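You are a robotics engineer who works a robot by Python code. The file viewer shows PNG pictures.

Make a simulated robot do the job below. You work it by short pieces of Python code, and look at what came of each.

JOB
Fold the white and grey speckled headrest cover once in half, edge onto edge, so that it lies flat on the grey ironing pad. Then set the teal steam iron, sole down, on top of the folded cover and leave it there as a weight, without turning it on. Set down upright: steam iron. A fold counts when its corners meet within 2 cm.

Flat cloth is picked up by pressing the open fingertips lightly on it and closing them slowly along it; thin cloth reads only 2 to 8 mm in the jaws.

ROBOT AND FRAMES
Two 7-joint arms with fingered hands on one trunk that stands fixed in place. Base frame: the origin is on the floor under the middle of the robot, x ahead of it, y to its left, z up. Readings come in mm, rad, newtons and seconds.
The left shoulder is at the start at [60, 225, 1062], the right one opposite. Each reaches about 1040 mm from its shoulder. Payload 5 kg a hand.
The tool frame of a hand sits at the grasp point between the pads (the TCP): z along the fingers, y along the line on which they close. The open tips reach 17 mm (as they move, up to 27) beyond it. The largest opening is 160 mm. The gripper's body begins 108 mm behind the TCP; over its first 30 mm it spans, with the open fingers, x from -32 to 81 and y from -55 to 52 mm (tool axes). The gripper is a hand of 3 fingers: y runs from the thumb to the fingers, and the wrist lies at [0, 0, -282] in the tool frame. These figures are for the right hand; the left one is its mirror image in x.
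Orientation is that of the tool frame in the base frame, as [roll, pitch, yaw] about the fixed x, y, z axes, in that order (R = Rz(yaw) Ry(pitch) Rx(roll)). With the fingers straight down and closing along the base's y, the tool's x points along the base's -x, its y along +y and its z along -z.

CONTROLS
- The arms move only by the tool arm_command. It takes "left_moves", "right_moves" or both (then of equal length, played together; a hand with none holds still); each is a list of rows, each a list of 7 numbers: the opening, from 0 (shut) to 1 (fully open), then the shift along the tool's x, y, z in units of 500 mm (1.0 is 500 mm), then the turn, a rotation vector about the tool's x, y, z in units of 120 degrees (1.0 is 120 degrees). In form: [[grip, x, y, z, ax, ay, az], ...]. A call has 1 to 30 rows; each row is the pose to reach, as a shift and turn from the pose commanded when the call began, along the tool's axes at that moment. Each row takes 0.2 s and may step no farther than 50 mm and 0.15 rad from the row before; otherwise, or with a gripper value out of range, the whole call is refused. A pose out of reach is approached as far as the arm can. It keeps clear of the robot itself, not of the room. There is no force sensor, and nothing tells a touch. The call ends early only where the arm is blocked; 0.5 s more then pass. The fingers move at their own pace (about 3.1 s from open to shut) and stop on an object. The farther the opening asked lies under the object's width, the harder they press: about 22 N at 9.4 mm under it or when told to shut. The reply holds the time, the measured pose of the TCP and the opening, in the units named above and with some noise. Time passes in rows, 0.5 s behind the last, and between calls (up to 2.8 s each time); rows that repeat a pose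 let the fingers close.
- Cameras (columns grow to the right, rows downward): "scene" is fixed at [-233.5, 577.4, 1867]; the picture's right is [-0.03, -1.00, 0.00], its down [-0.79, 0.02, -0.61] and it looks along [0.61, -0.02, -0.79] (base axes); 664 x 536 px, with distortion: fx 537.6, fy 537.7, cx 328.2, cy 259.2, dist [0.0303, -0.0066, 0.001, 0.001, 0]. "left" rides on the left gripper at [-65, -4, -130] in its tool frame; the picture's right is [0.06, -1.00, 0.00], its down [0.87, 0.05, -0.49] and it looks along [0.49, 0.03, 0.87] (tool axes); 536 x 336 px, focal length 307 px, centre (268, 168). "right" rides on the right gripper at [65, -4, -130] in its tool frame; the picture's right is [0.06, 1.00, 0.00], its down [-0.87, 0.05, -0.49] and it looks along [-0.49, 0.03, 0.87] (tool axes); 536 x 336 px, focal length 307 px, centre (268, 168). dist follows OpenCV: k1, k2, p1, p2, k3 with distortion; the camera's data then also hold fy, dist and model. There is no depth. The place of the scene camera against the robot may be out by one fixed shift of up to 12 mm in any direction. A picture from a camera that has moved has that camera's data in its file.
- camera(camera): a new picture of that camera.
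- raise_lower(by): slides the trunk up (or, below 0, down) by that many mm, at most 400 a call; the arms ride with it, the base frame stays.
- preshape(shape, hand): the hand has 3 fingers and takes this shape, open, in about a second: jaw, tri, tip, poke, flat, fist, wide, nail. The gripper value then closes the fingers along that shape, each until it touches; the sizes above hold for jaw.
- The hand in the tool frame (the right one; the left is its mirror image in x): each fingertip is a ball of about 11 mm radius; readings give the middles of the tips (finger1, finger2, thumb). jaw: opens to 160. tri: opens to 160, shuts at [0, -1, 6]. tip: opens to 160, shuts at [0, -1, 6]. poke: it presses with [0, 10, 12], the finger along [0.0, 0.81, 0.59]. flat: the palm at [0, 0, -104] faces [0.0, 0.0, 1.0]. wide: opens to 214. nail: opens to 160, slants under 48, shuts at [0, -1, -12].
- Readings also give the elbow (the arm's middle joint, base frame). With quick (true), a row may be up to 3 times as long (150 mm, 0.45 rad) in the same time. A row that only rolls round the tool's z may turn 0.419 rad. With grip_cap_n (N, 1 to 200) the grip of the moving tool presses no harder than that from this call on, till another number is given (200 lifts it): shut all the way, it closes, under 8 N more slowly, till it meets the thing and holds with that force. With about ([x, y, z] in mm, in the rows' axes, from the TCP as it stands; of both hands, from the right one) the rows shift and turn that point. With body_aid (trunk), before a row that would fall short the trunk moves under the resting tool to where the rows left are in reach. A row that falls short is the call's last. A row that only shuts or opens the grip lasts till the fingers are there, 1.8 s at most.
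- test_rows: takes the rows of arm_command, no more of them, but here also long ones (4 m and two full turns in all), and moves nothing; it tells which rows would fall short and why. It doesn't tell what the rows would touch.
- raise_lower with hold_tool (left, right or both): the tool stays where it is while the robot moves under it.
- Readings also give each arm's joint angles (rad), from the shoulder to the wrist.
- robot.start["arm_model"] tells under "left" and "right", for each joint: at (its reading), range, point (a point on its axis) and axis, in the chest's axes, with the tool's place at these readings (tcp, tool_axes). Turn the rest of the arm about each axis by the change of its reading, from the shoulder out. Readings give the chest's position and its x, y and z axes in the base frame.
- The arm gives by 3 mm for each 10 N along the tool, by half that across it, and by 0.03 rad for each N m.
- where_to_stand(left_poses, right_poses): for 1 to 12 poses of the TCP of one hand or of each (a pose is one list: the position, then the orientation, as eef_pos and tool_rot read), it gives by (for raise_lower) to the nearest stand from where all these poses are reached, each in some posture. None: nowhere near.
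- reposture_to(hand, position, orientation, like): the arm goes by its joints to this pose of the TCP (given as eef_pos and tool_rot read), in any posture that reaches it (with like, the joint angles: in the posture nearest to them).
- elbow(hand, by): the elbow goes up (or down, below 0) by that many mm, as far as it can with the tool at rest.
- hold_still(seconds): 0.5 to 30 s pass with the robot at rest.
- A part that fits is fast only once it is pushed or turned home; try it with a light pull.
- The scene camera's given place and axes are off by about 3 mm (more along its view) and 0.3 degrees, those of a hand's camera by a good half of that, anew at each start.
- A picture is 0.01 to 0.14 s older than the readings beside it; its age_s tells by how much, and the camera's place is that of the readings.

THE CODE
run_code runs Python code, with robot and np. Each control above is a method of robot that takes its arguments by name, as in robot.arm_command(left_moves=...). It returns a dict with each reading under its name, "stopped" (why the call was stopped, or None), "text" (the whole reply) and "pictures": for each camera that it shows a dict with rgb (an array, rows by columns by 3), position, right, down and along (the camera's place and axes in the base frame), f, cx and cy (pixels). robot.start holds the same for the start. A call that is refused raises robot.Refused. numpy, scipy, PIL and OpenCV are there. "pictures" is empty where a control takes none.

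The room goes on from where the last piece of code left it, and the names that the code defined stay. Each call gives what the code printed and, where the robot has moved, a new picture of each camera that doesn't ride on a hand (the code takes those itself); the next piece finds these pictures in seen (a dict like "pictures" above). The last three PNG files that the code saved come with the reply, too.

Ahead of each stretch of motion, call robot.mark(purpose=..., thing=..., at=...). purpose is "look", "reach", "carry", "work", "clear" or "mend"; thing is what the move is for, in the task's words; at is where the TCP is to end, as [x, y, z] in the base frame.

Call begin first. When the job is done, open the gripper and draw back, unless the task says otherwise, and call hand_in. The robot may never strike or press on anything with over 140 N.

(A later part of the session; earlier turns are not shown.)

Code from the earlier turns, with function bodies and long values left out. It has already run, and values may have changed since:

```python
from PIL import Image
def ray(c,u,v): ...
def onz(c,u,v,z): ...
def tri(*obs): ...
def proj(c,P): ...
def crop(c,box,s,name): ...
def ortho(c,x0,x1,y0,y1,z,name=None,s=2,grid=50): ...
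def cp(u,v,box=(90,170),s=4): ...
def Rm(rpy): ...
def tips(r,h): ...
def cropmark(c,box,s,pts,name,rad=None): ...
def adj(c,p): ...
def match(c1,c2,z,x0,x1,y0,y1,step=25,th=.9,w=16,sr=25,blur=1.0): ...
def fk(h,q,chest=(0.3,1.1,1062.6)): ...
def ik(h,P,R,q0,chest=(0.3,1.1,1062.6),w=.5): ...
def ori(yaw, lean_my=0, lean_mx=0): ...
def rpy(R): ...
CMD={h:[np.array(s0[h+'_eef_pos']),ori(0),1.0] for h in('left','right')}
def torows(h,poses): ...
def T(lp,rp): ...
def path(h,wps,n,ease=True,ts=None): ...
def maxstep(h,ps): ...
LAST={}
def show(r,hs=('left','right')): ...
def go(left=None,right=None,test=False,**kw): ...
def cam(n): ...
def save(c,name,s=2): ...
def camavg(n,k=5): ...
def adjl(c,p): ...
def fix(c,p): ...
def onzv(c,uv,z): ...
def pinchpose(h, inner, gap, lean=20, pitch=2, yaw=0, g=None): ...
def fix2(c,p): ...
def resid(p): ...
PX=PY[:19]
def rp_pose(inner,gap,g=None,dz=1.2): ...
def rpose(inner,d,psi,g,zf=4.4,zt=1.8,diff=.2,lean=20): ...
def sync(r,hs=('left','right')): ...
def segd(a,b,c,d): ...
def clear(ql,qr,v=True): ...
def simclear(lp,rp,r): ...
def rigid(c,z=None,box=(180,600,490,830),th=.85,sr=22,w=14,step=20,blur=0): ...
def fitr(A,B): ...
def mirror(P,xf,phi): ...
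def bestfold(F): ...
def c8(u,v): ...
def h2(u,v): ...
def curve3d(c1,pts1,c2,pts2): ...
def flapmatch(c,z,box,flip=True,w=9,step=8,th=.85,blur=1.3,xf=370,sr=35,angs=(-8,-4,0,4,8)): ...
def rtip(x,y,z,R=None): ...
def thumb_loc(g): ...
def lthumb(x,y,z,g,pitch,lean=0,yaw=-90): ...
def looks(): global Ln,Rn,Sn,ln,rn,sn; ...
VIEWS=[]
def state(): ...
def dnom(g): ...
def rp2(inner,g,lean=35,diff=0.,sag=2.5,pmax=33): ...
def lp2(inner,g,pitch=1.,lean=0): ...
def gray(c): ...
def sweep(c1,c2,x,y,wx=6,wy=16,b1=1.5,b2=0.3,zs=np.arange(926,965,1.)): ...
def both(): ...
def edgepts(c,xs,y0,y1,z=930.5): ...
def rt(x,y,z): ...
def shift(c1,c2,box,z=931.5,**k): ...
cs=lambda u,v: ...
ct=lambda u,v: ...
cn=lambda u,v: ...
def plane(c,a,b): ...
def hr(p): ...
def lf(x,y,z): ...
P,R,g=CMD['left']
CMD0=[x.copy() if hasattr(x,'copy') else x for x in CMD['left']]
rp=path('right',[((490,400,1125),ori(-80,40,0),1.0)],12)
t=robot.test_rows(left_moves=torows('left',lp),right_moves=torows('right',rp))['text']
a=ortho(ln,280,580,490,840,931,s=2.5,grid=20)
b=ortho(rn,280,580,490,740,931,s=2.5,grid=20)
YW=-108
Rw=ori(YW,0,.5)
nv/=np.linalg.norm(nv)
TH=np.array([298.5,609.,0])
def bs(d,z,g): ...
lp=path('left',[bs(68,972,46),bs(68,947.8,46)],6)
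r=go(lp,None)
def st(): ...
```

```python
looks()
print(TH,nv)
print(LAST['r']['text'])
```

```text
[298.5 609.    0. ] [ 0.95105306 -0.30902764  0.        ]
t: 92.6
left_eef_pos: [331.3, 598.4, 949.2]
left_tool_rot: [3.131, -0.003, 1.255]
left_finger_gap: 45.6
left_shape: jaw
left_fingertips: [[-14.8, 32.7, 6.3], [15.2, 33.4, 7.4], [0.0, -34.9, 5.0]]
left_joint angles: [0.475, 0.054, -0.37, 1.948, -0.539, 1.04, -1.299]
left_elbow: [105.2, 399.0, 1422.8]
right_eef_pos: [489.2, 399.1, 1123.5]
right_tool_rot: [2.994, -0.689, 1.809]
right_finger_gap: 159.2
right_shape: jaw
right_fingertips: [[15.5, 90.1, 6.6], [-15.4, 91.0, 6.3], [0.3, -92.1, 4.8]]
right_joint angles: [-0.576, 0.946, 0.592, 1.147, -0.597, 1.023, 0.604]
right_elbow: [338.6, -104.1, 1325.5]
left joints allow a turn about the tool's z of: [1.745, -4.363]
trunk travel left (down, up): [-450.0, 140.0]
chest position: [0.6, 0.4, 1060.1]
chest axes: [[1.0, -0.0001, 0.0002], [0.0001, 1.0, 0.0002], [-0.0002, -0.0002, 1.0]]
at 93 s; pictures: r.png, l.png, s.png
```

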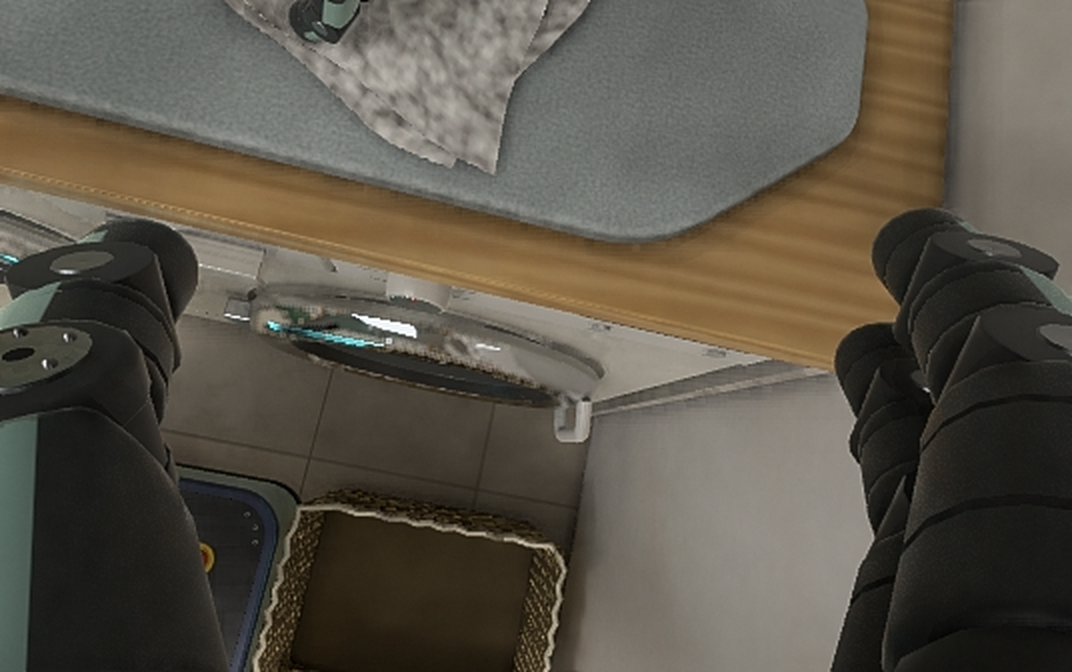

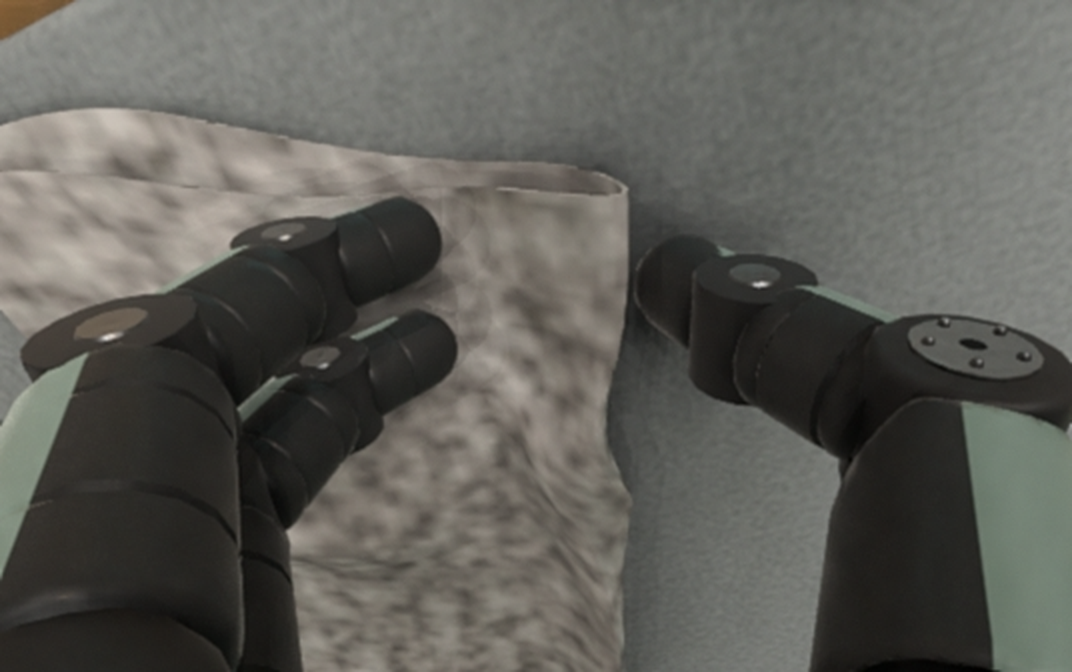

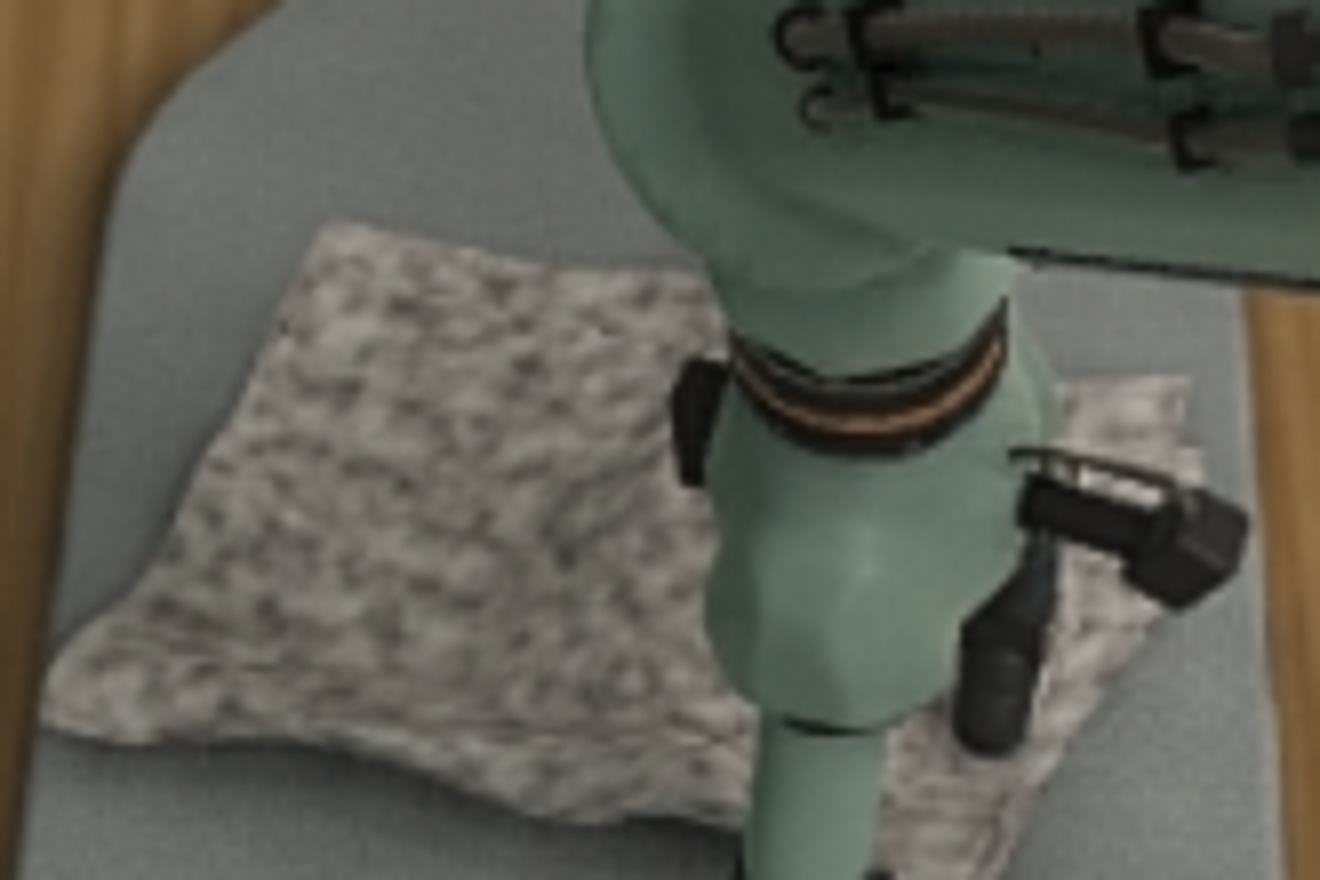

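```python
print([ (g,dnom(g)) for g in (46,40,34,28,22)])
t0=tips(LAST['r'],'left');print(t0.round(1))
robot.mark(purpose='work',thing='headrest cover',at=[324.5,600.5,948])
r=go(left=path('left',[bs(54,947.8,33)],5,ease=False))
print(tips(r,'left').round(1))
looks()
crop(Rn,(100,0,320,110),5,'c.png')
```

```text
[(46, 68.0), (40, 60.22222222222222), (34, 51.44444444444444), (28, 42.111111111111114), (22, 35.0)]
[[357.9 574.2 943.2]
 [367.8 602.5 942.2]
 [298.2 609.2 943.8]]
t 94.1 stopped None chest [0.9, 0.6, 1059.9]
left [324.3, 600.8, 948.6] err [-0.4  0.3  0.8] [-0.    -0.002  0.   ] gap 28.0 elbow [103.8, 400.2, 1420.6] q [0.483, 0.047, -0.377, 1.955, -0.538, 1.035, -1.312]
   tips [[-15.4, 23.1, 5.1], [15.2, 20.8, 3.8], [0.0, -18.8, 2.3]] [[341.6, 579.0, 943.7], [348.8, 608.8, 945.1], [306.4, 606.6, 946.1]]
[[341.6 579.  943.7]
 [348.8 608.8 945.1]
 [306.4 606.6 946.1]]
at 94 s; pictures: scene, l.png, s.png, c.png
```

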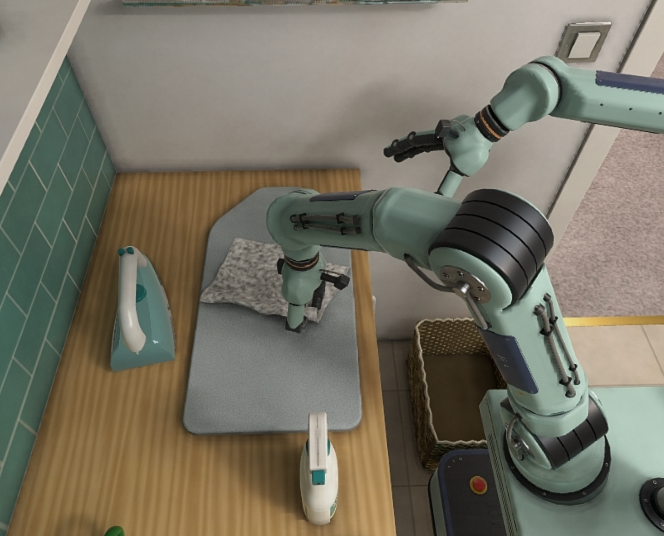

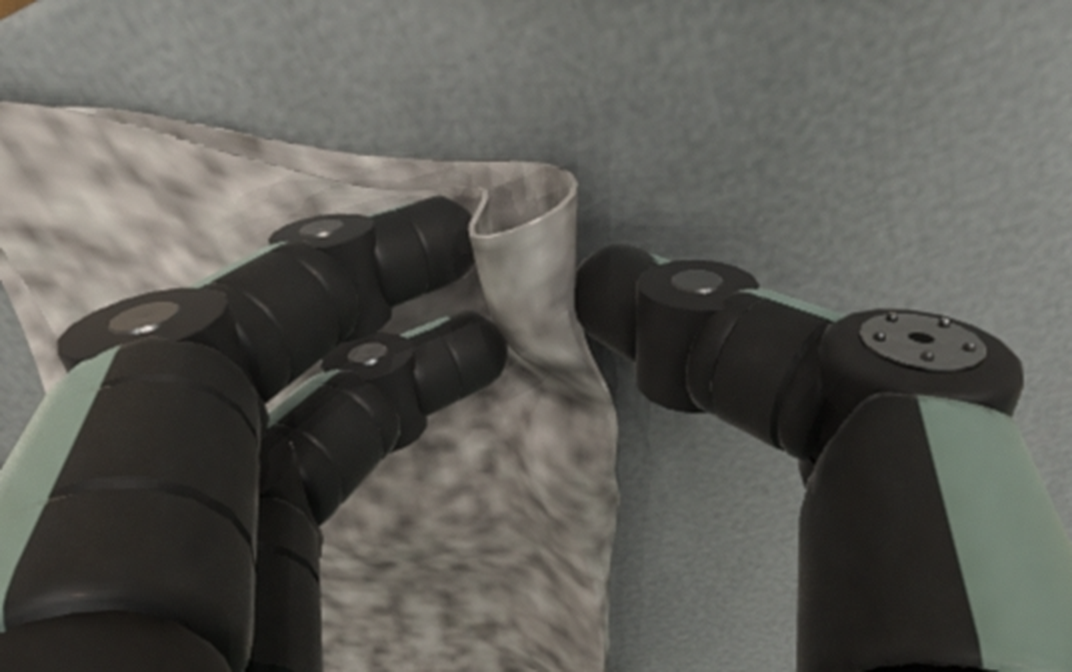

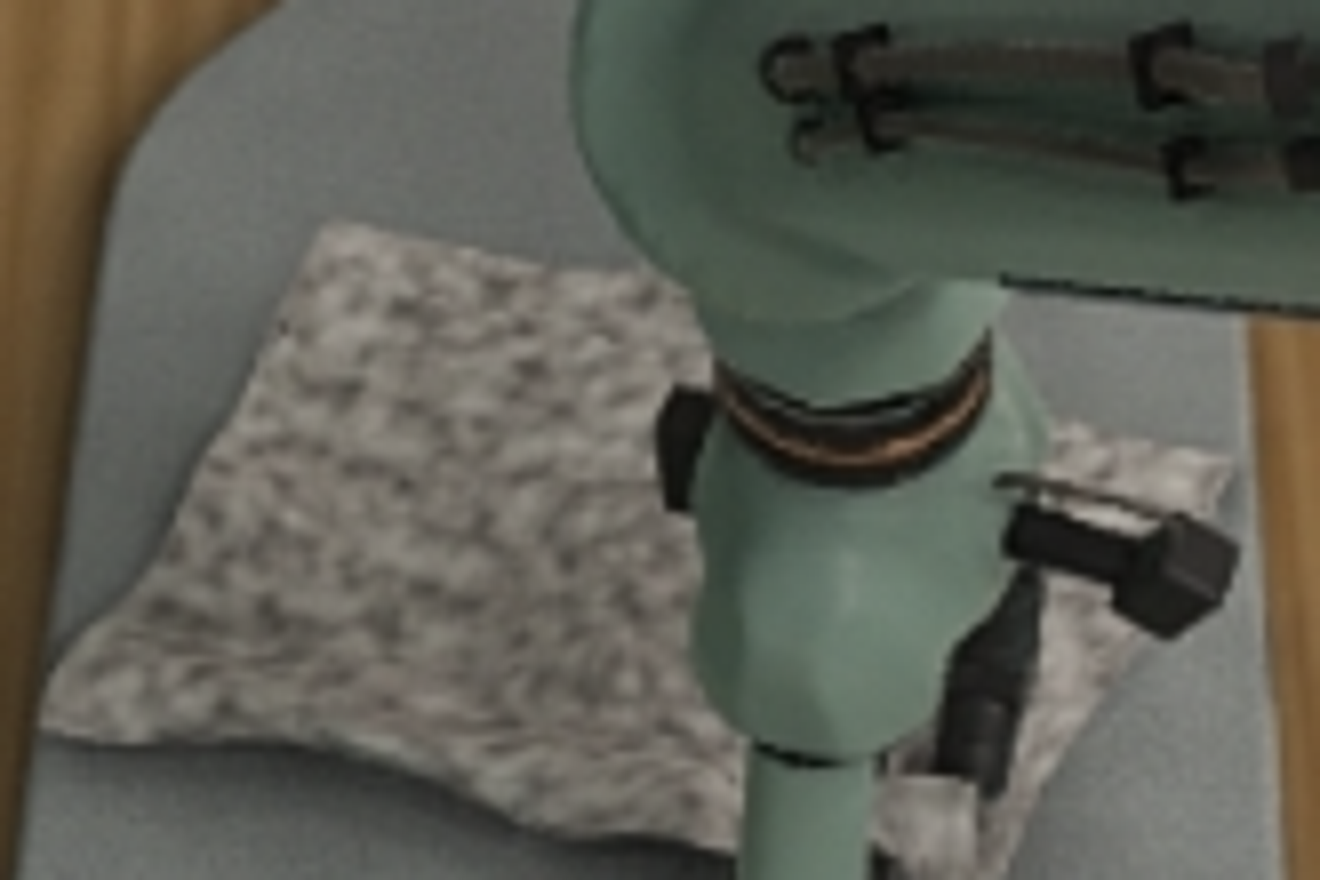

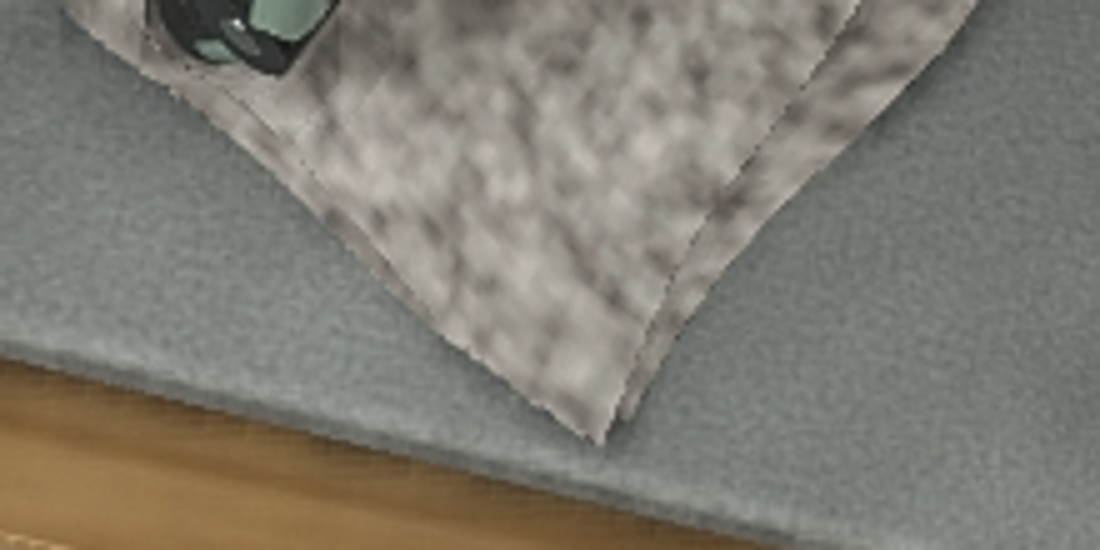

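```python
print(onz(rn,220.6,89,933).round(1),onz(rn,226,84.4,930).round(1))
save(Rn,'r.png')
ortho(rn,340,540,480,640,931,'o.png',4,20)
```

```text
[444.4 506.1 933. ] [448.8 514.4 930. ]
at 94 s; pictures: r.png, o.png
```

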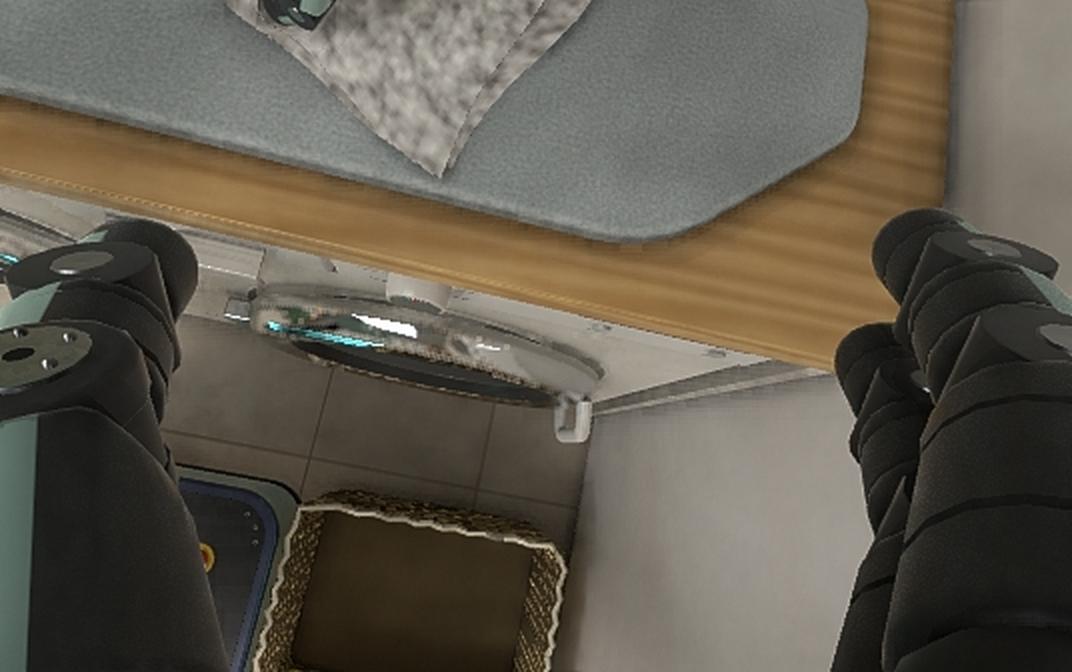

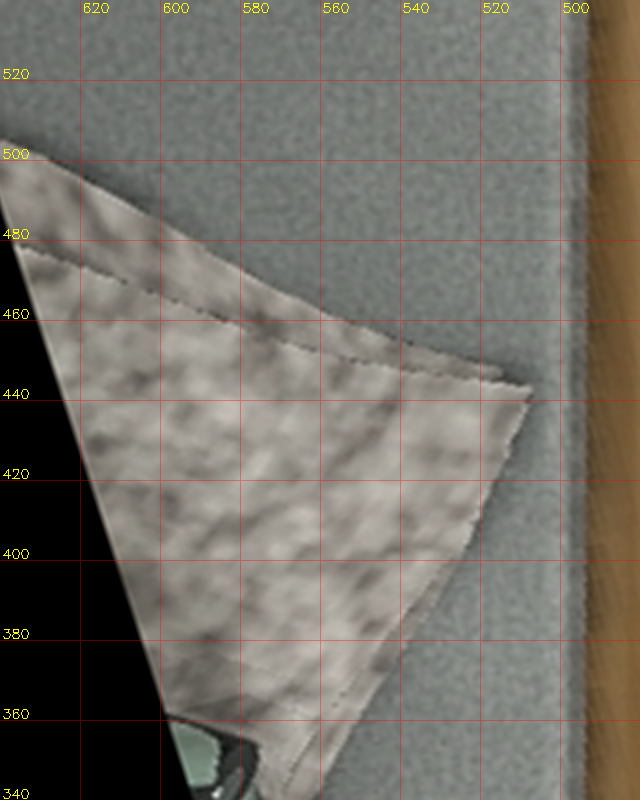

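```python
F=np.array([348.0,592.9,0])
def bf(g,z):
    P=F-nv*(dnom(g)/2-.5);P[2]=z;return (P,Rw,g/160)
robot.mark(purpose='clear',thing='headrest cover',at=[313,604,995])
p=path('left',[bf(52,948.6)],4,ease=False)
P1=bf(52,948.6)[0]
p+=[(P1+np.array([0,0,dz]),Rw,52/160) for dz in (4,12,26,46)]
r=go(left=p)
looks()
crop(Rn,(100,0,320,110),5,'c.png')
```

```text
t 96.2 stopped None chest [1.0, 0.9, 1059.9]
left [314.8, 603.4, 996.6] err [ 1.5 -0.8  2. ] [ 0.001  0.002 -0.001] gap 52.2 elbow [74.6, 386.3, 1431.1] q [0.468, -0.028, -0.363, 1.902, -0.607, 1.19, -1.36]
   tips [[-14.8, 36.7, 6.3], [14.8, 37.1, 6.3], [0.0, -38.0, 5.0]] [[345.2, 578.0, 990.5], [354.7, 606.0, 990.6], [278.7, 615.2, 991.4]]
at 96 s; pictures: scene, l.png, s.png, c.png
```

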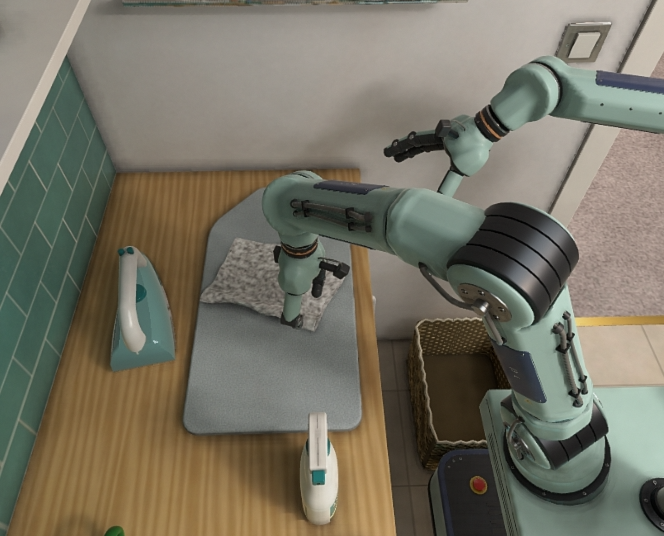

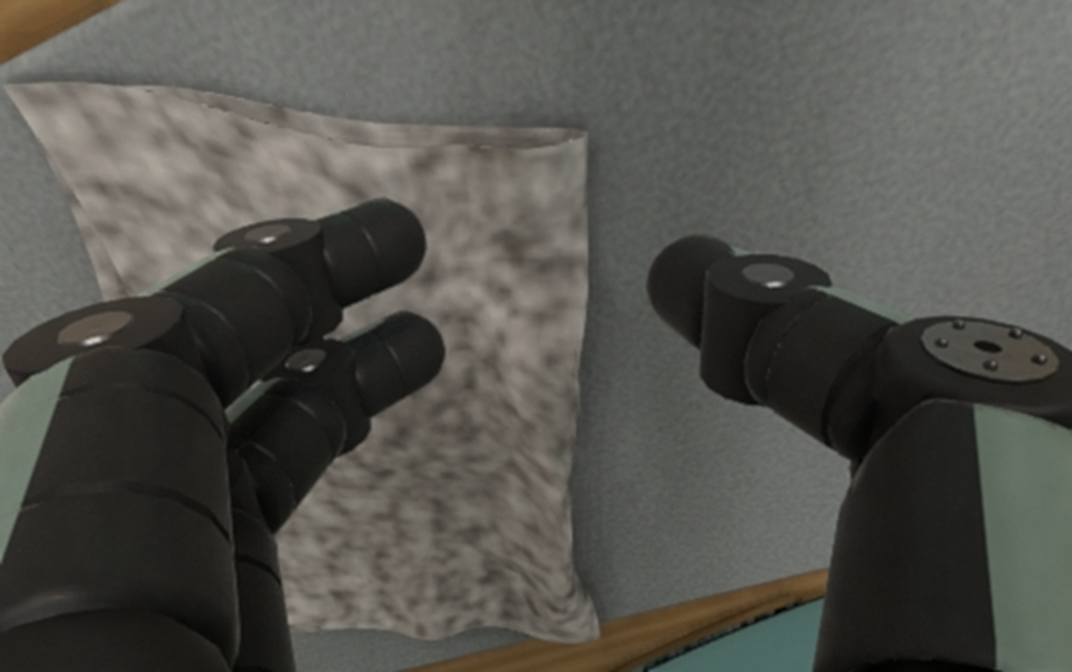

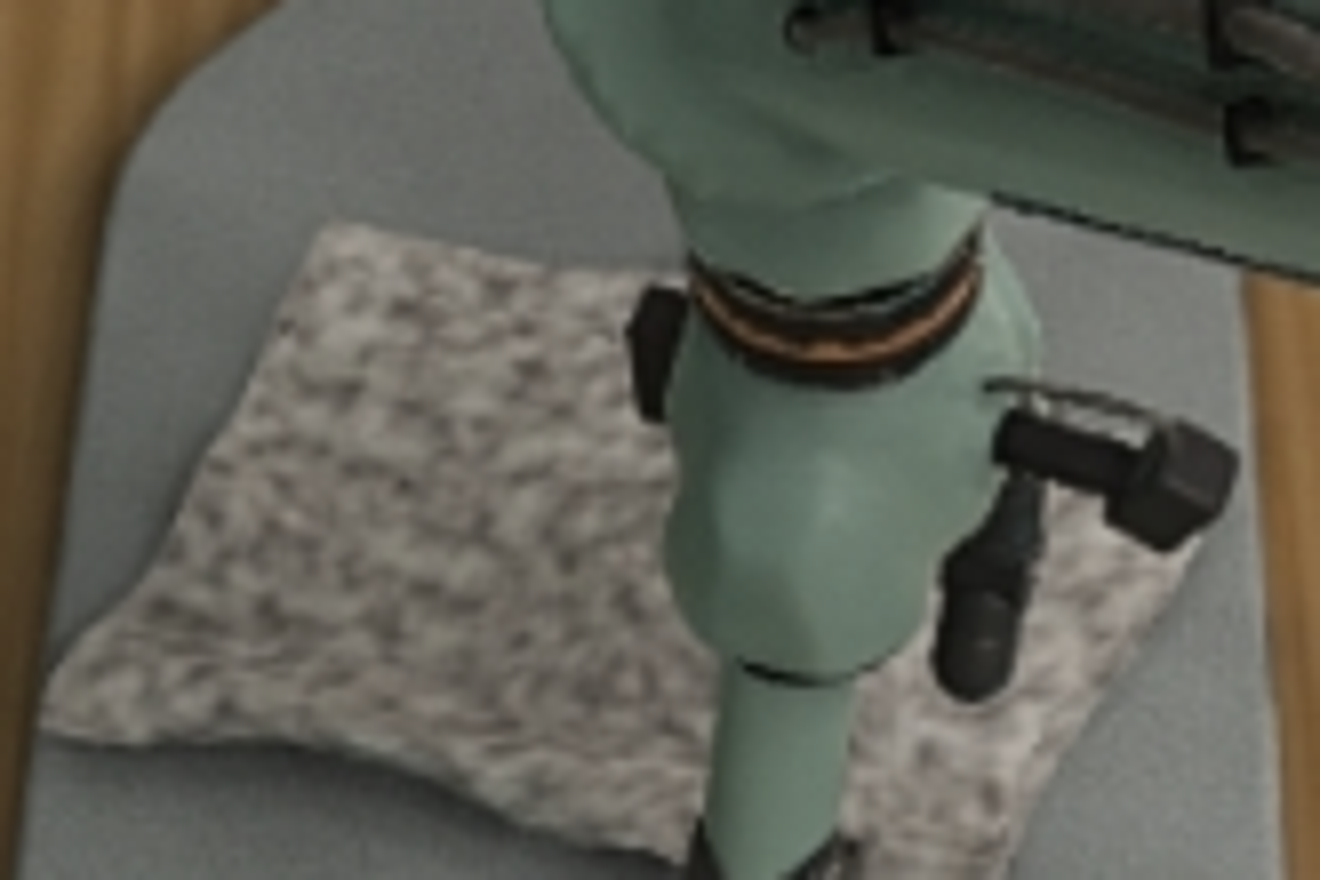

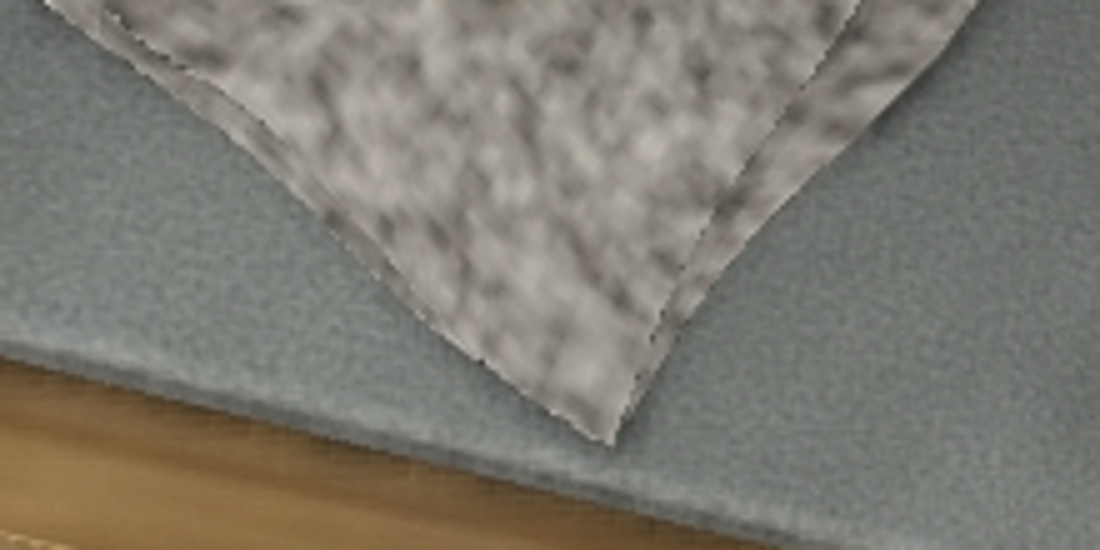

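```python
print(onz(rn,222.4,89,933).round(1))
p=path('left',[(np.array([515,750,1015.]),ori(-115),65/160)],8)
go(left=p,test=True)
robot.mark(purpose='look',thing='headrest cover',at=[515,750,1015])
r=go(left=p)
looks()
ortho(ln,400,600,660,860,932,'o.png',5,20)
```

```text
[446.1 506.9 933. ]
left [37.844  0.019]
every row is in reach
left fingertips at the last pose, as now bent (base frame): [[541.0, 721.0, 1009.0], [554.0, 748.0, 1009.0], [480.0, 766.0, 1011.0]]
t 98.3 stopped None chest [0.6, 0.5, 1060.0]
left [513.6, 750.5, 1016.2] err [-1.4  0.5  1.2] [0.004 0.002 0.002] gap 64.4 elbow [277.0, 484.2, 1280.6] q [0.6, 0.66, -0.344, 0.735, -0.599, 1.824, -1.857]
   tips [[-15.3, 43.1, 6.1], [15.5, 42.3, 5.6], [0.0, -44.1, 5.2]] [[546.2, 718.5, 1009.9], [558.5, 746.8, 1010.5], [473.6, 769.1, 1011.2]]
at 98 s; pictures: scene, l.png, s.png, o.png
```

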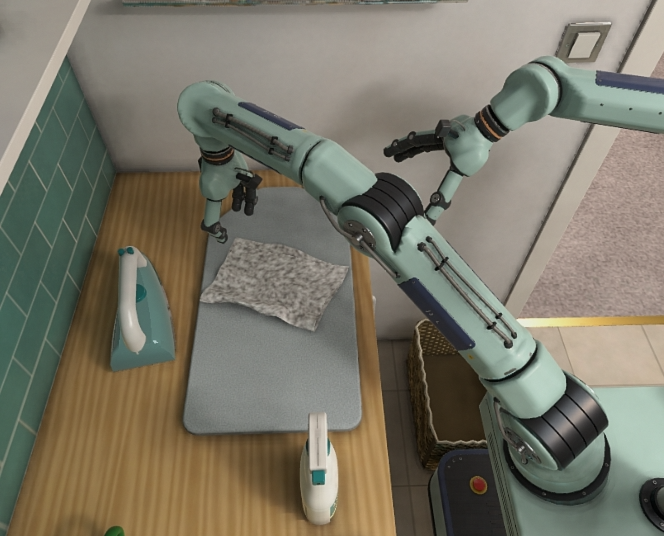

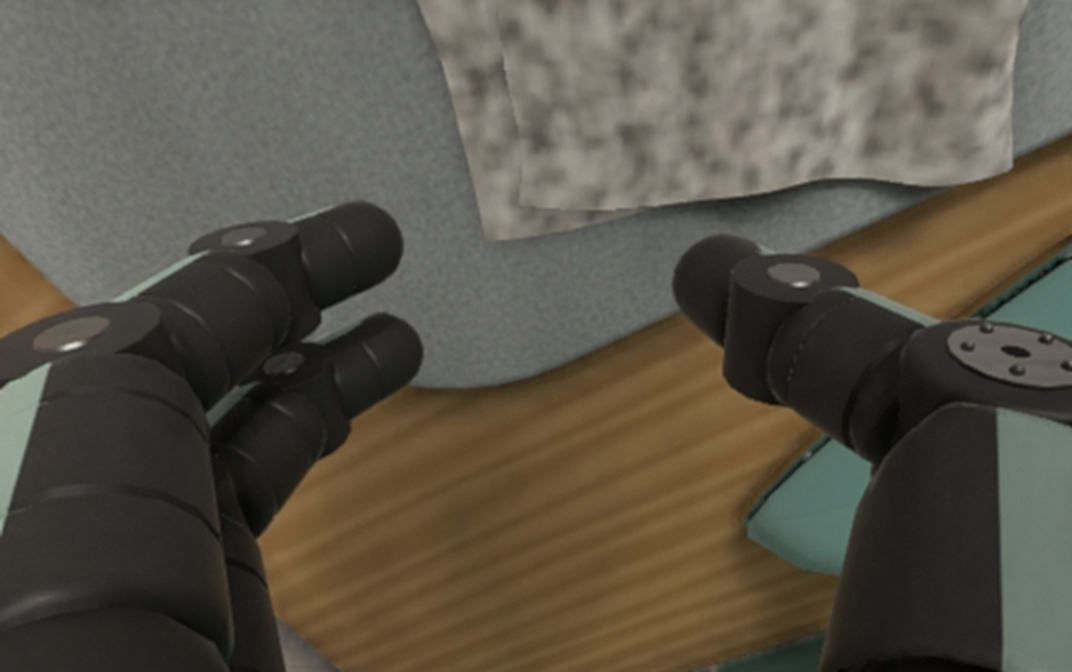

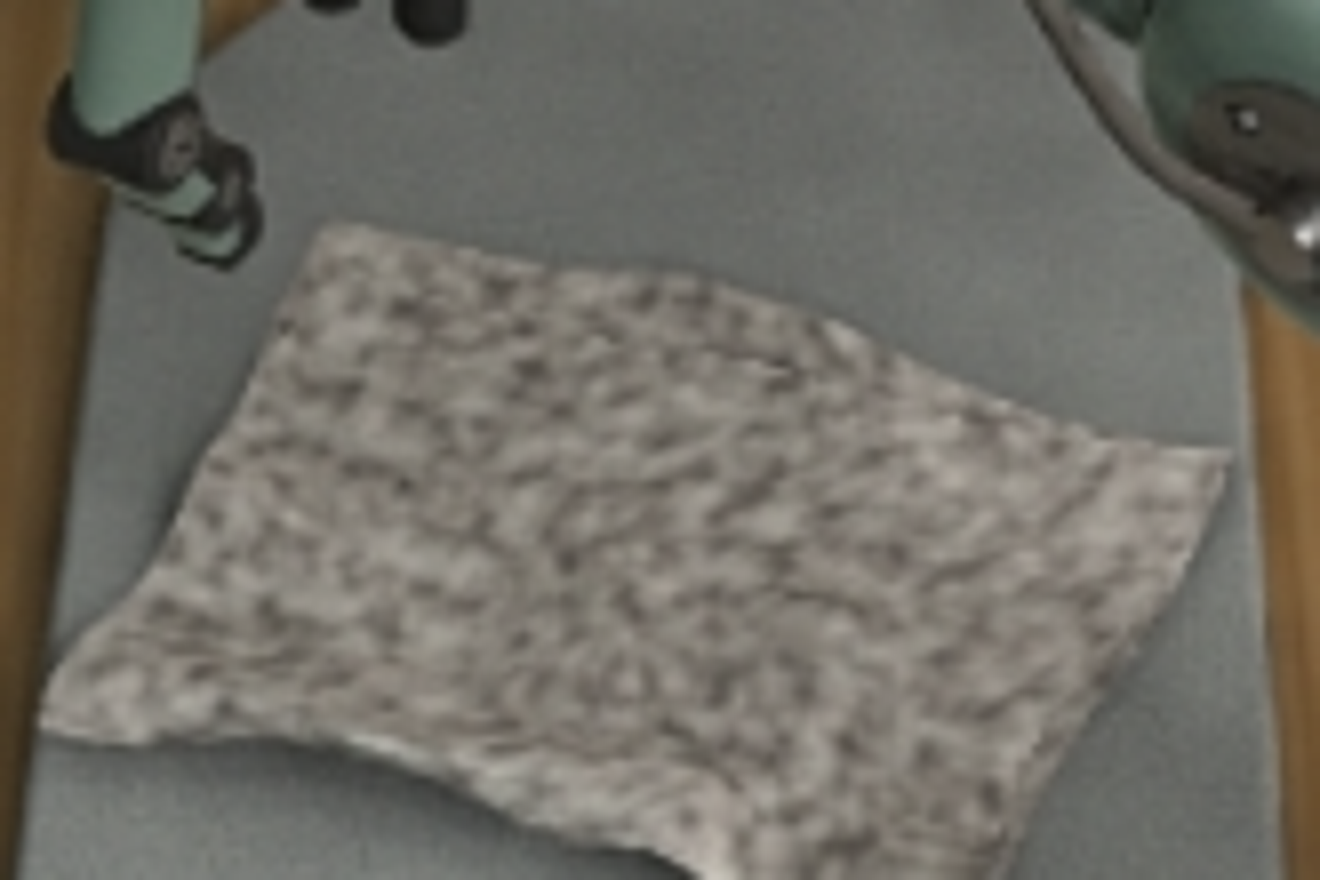

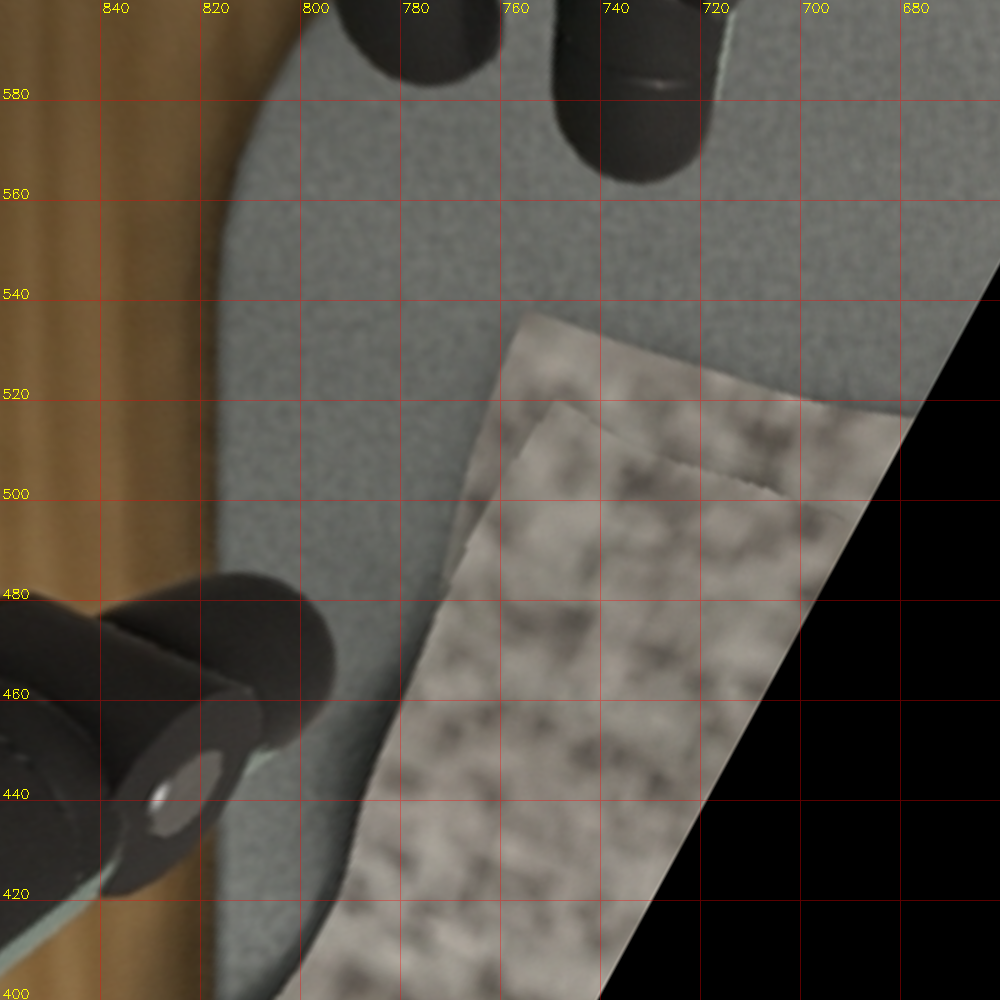

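```python
print('NL',onz(ln,260,102.5,932.5).round(1),'FL',onz(ln,242.8,120.5,930).round(1))
ortho(sn,260,580,470,850,935,'o.png',3,20)
ortho(fix(VIEWS[-2][1],PX),260,580,470,850,935,'o2.png',3,20)
crop(Ln,(330,0,536,130),5,'c.png')
```

```text
NL [520.1 749.1 932.5] FL [538.6 755.6 930. ]
at 98 s; pictures: o.png, o2.png, c.png
```

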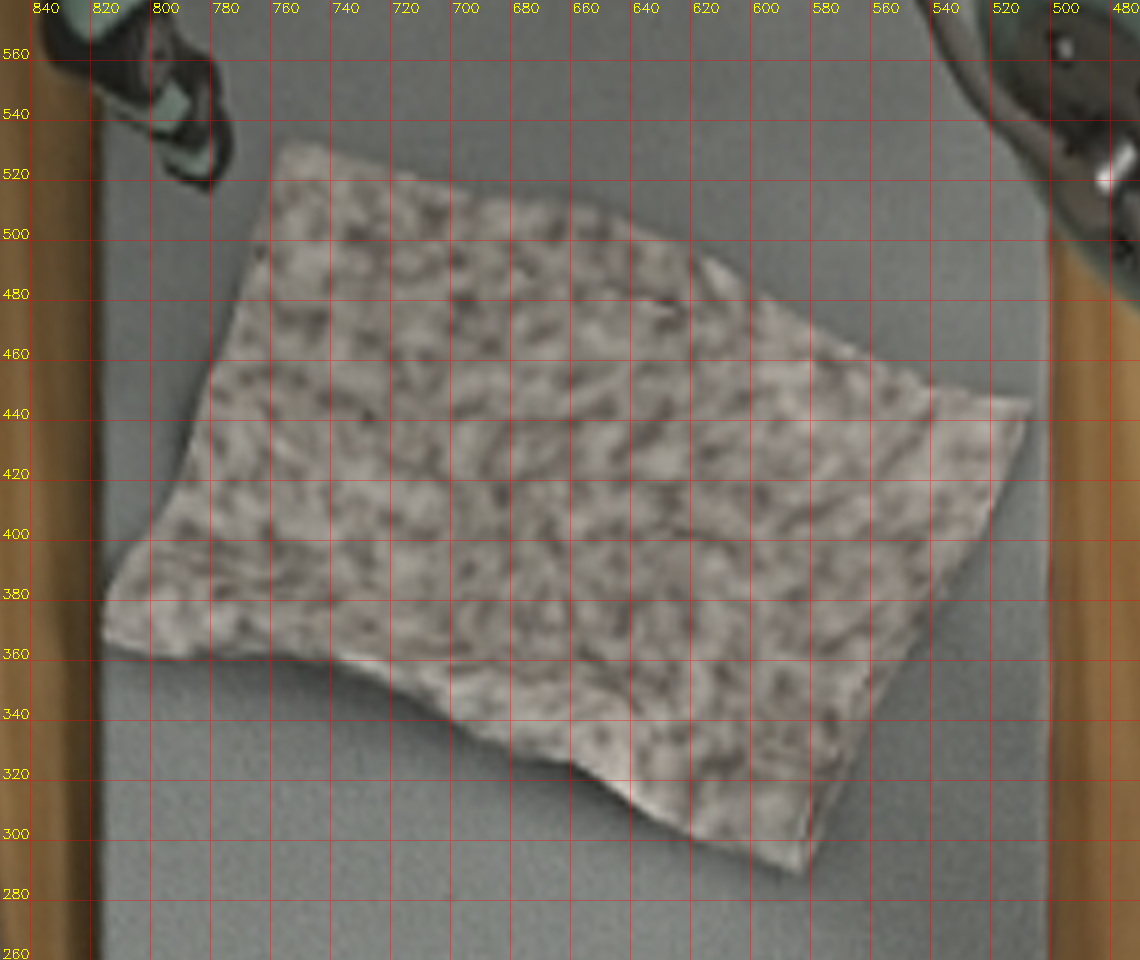

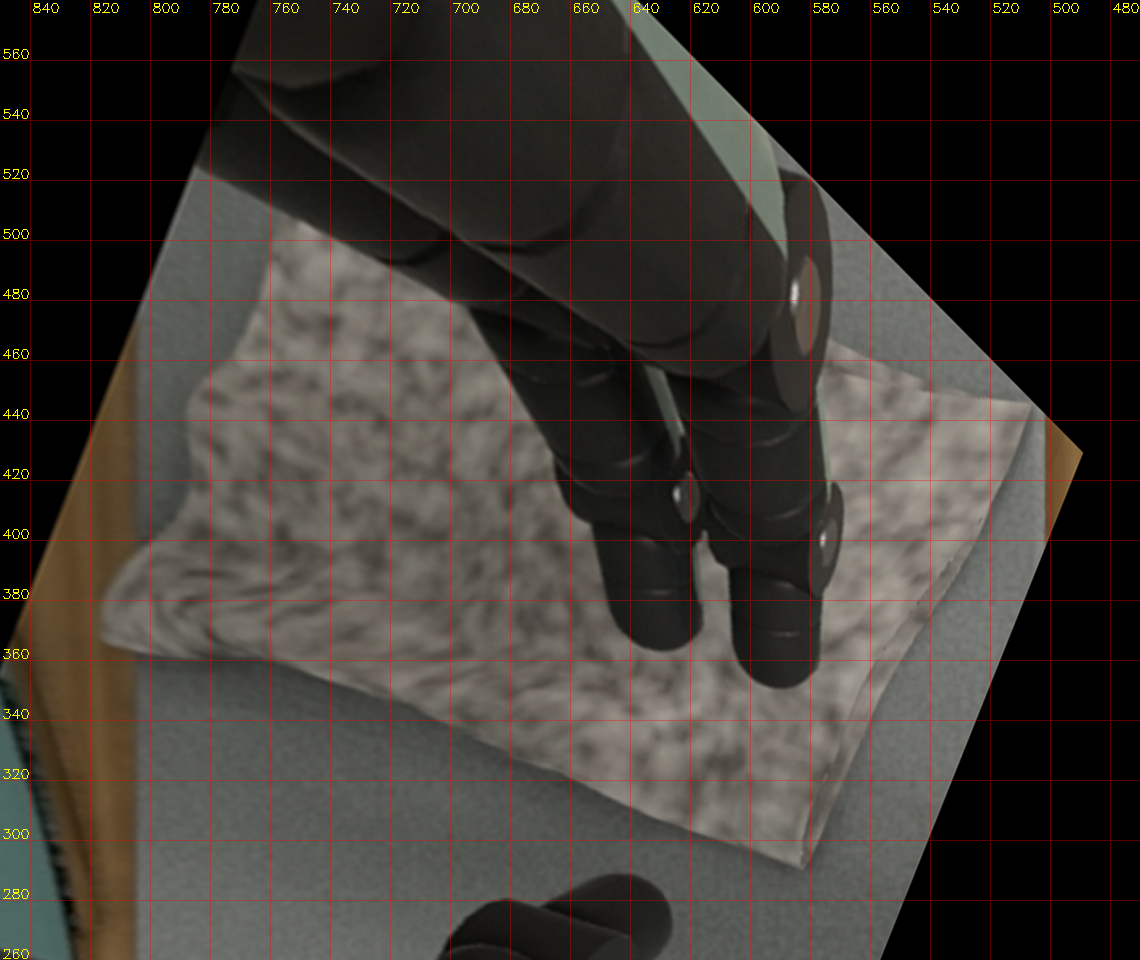

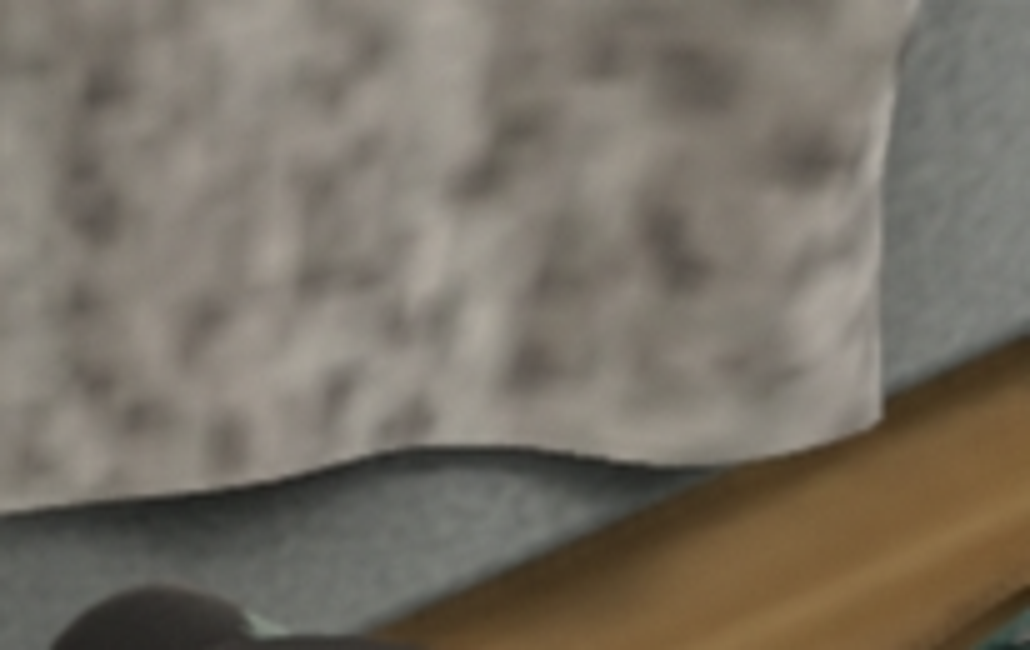

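```python
lprev=fix(VIEWS[-2][1],PX)
for y in (790,775,760,745,730):
    row=[]
    for x in range(370,520,12):
        a=sweep(ln,lprev,x,y,wx=6,wy=8,b1=1.2,b2=.4,zs=np.arange(926,962,1.))
        row.append('%d:%d(%.1f)'%(x,a[1],a[0]))
    print(y,' '.join(row))
print()
for y in (780,760,740,720,700,680,660,640,620,600):
    row=[]
    x0=int(np.interp(y,[583,660,740,812],[297,325,358,366]))
    for x in range(x0+6,x0+150,12):
        a=sweep(lprev,sn,x,y,wx=6,wy=12,b1=1.5,b2=.3,zs=np.arange(926,962,1.))
        row.append('%d:%d(%.1f)'%(x,a[1],a[0]))
    print(y,' '.join(row))
```

```text
790 370:961(0.7) 382:933(0.7) 394:936(0.8) 406:956(0.9) 418:930(0.9) 430:934(0.9) 442:938(0.8) 454:937(0.6) 466:947(0.9) 478:941(1.0) 490:929(0.4) 502:940(0.4) 514:926(0.5)
775 370:929(0.7) 382:941(0.6) 394:932(0.8) 406:942(0.8) 418:932(0.7) 430:960(0.9) 442:959(0.9) 454:958(0.9) 466:931(0.9) 478:930(0.9) 490:931(0.9) 502:929(0.6) 514:935(0.5)
760 370:959(0.7) 382:938(0.6) 394:932(0.8) 406:930(0.8) 418:929(0.6) 430:934(0.7) 442:933(0.7) 454:931(0.7) 466:959(0.9) 478:959(0.9) 490:959(0.9) 502:928(0.9) 514:957(0.6)
745 370:926(0.0) 382:944(0.6) 394:949(0.6) 406:928(0.7) 418:930(0.8) 430:932(0.7) 442:929(0.8) 454:930(0.9) 466:930(0.9) 478:930(0.9) 490:930(0.9) 502:961(0.7) 514:956(0.7)
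730 370:926(0.0) 382:926(0.0) 394:926(0.0) 406:939(0.5) 418:961(0.3) 430:929(0.8) 442:930(0.8) 454:932(0.9) 466:930(1.0) 478:930(0.9) 490:937(0.8) 502:950(0.9) 514:956(0.7)

780 368:944(0.6) 380:942(0.8) 392:935(0.8) 404:931(0.9) 416:931(0.9) 428:934(0.9) 440:938(0.9) 452:936(0.9) 464:933(0.9) 476:931(0.9) 488:931(0.9) 500:930(0.8)
760 366:946(0.7) 378:942(0.7) 390:933(0.8) 402:931(0.9) 414:931(0.9) 426:933(0.9) 438:934(0.9) 450:932(0.9) 462:961(0.9) 474:930(0.9) 486:929(0.9) 498:931(1.0)
740 364:948(0.6) 376:940(0.9) 388:935(1.0) 400:932(1.0) 412:930(0.9) 424:930(0.9) 436:961(0.9) 448:930(0.9) 460:931(0.9) 472:930(0.9) 484:930(1.0) 496:931(0.9)
720 355:935(0.8) 367:941(0.9) 379:936(0.9) 391:932(1.0) 403:931(0.9) 415:931(0.9) 427:930(0.9) 439:930(0.9) 451:930(0.9) 463:930(0.9) 475:930(1.0) 487:961(0.2)
700 347:947(0.9) 359:939(0.8) 371:934(0.9) 383:932(0.8) 395:931(0.9) 407:931(0.9) 419:931(0.9) 431:930(1.0) 443:929(0.9) 455:929(0.9) 467:931(0.8) 479:939(0.7)
680 339:946(0.9) 351:943(0.9) 363:935(0.7) 375:932(0.9) 387:934(0.9) 399:935(0.8) 411:933(0.8) 423:932(0.8) 435:954(0.4) 447:944(0.5) 459:930(0.6) 471:935(-0.1)
660 331:947(0.7) 343:944(0.4) 355:935(0.7) 367:932(1.0) 379:933(0.7) 391:926(0.5) 403:934(0.4) 415:938(0.5) 427:958(0.5) 439:957(0.6) 451:926(0.7) 463:930(0.8)
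640 323:938(0.8) 335:941(0.7) 347:937(0.5) 359:931(0.7) 371:927(0.6) 383:930(0.5) 395:936(0.7) 407:961(0.4) 419:955(0.3) 431:942(0.8) 443:945(0.2) 455:961(-0.1)
620 316:934(0.9) 328:933(1.0) 340:932(1.0) 352:931(1.0) 364:942(0.8) 376:938(0.8) 388:935(0.9) 400:953(0.6) 412:943(0.6) 424:961(0.5) 436:953(0.6) 448:955(0.5)
600 309:937(0.9) 321:938(1.0) 333:933(0.9) 345:932(0.9) 357:957(0.5) 369:942(0.8) 381:929(0.7) 393:935(0.7) 405:926(0.5) 417:954(0.6) 429:938(0.8) 441:961(0.6)
at 98 s; pictures: none, as the robot has not moved
```

```python
Rt=ori(-112,0,5)
def lt(th,g=65,R=Rt): return (np.array(th,float)-R@np.array([0,-44.3,5.1]),R,g/160)
e=lt((491,737.5,942.4));print(e[0])
m=lt((490,740,962))
p=path('left',[m,e],6,ts=[.6,1])
go(left=p,test=True)
robot.mark(purpose='reach',thing='headrest cover',at=[float(v) for v in e[0].round()])
r=go(left=p)
looks()
ortho(ln,440,600,680,800,932,'o.png',6,20)
```

```text
[531.47345057 720.90492791 951.06044927]
left [17.446  0.034]
every row is in reach
left fingertips at the last pose, as now bent (base frame): [[565.0, 691.0, 948.0], [575.0, 719.0, 949.0], [490.0, 738.0, 943.0]]
t 99.8 stopped None chest [0.6, 0.5, 1060.1]
left [529.5, 721.6, 952.3] err [-2.   0.7  1.2] [0.004 0.005 0.003] gap 65.0 elbow [262.8, 471.0, 1307.0] q [0.579, 0.581, -0.295, 1.07, -0.424, 1.414, -1.597]
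   tips [[-15.3, 43.1, 6.1], [15.5, 42.3, 5.6], [1.3, -44.2, 3.6]] [[564.2, 691.4, 948.9], [574.8, 720.3, 950.4], [489.4, 739.3, 945.5]]
at 100 s; pictures: scene, l.png, s.png, o.png
```

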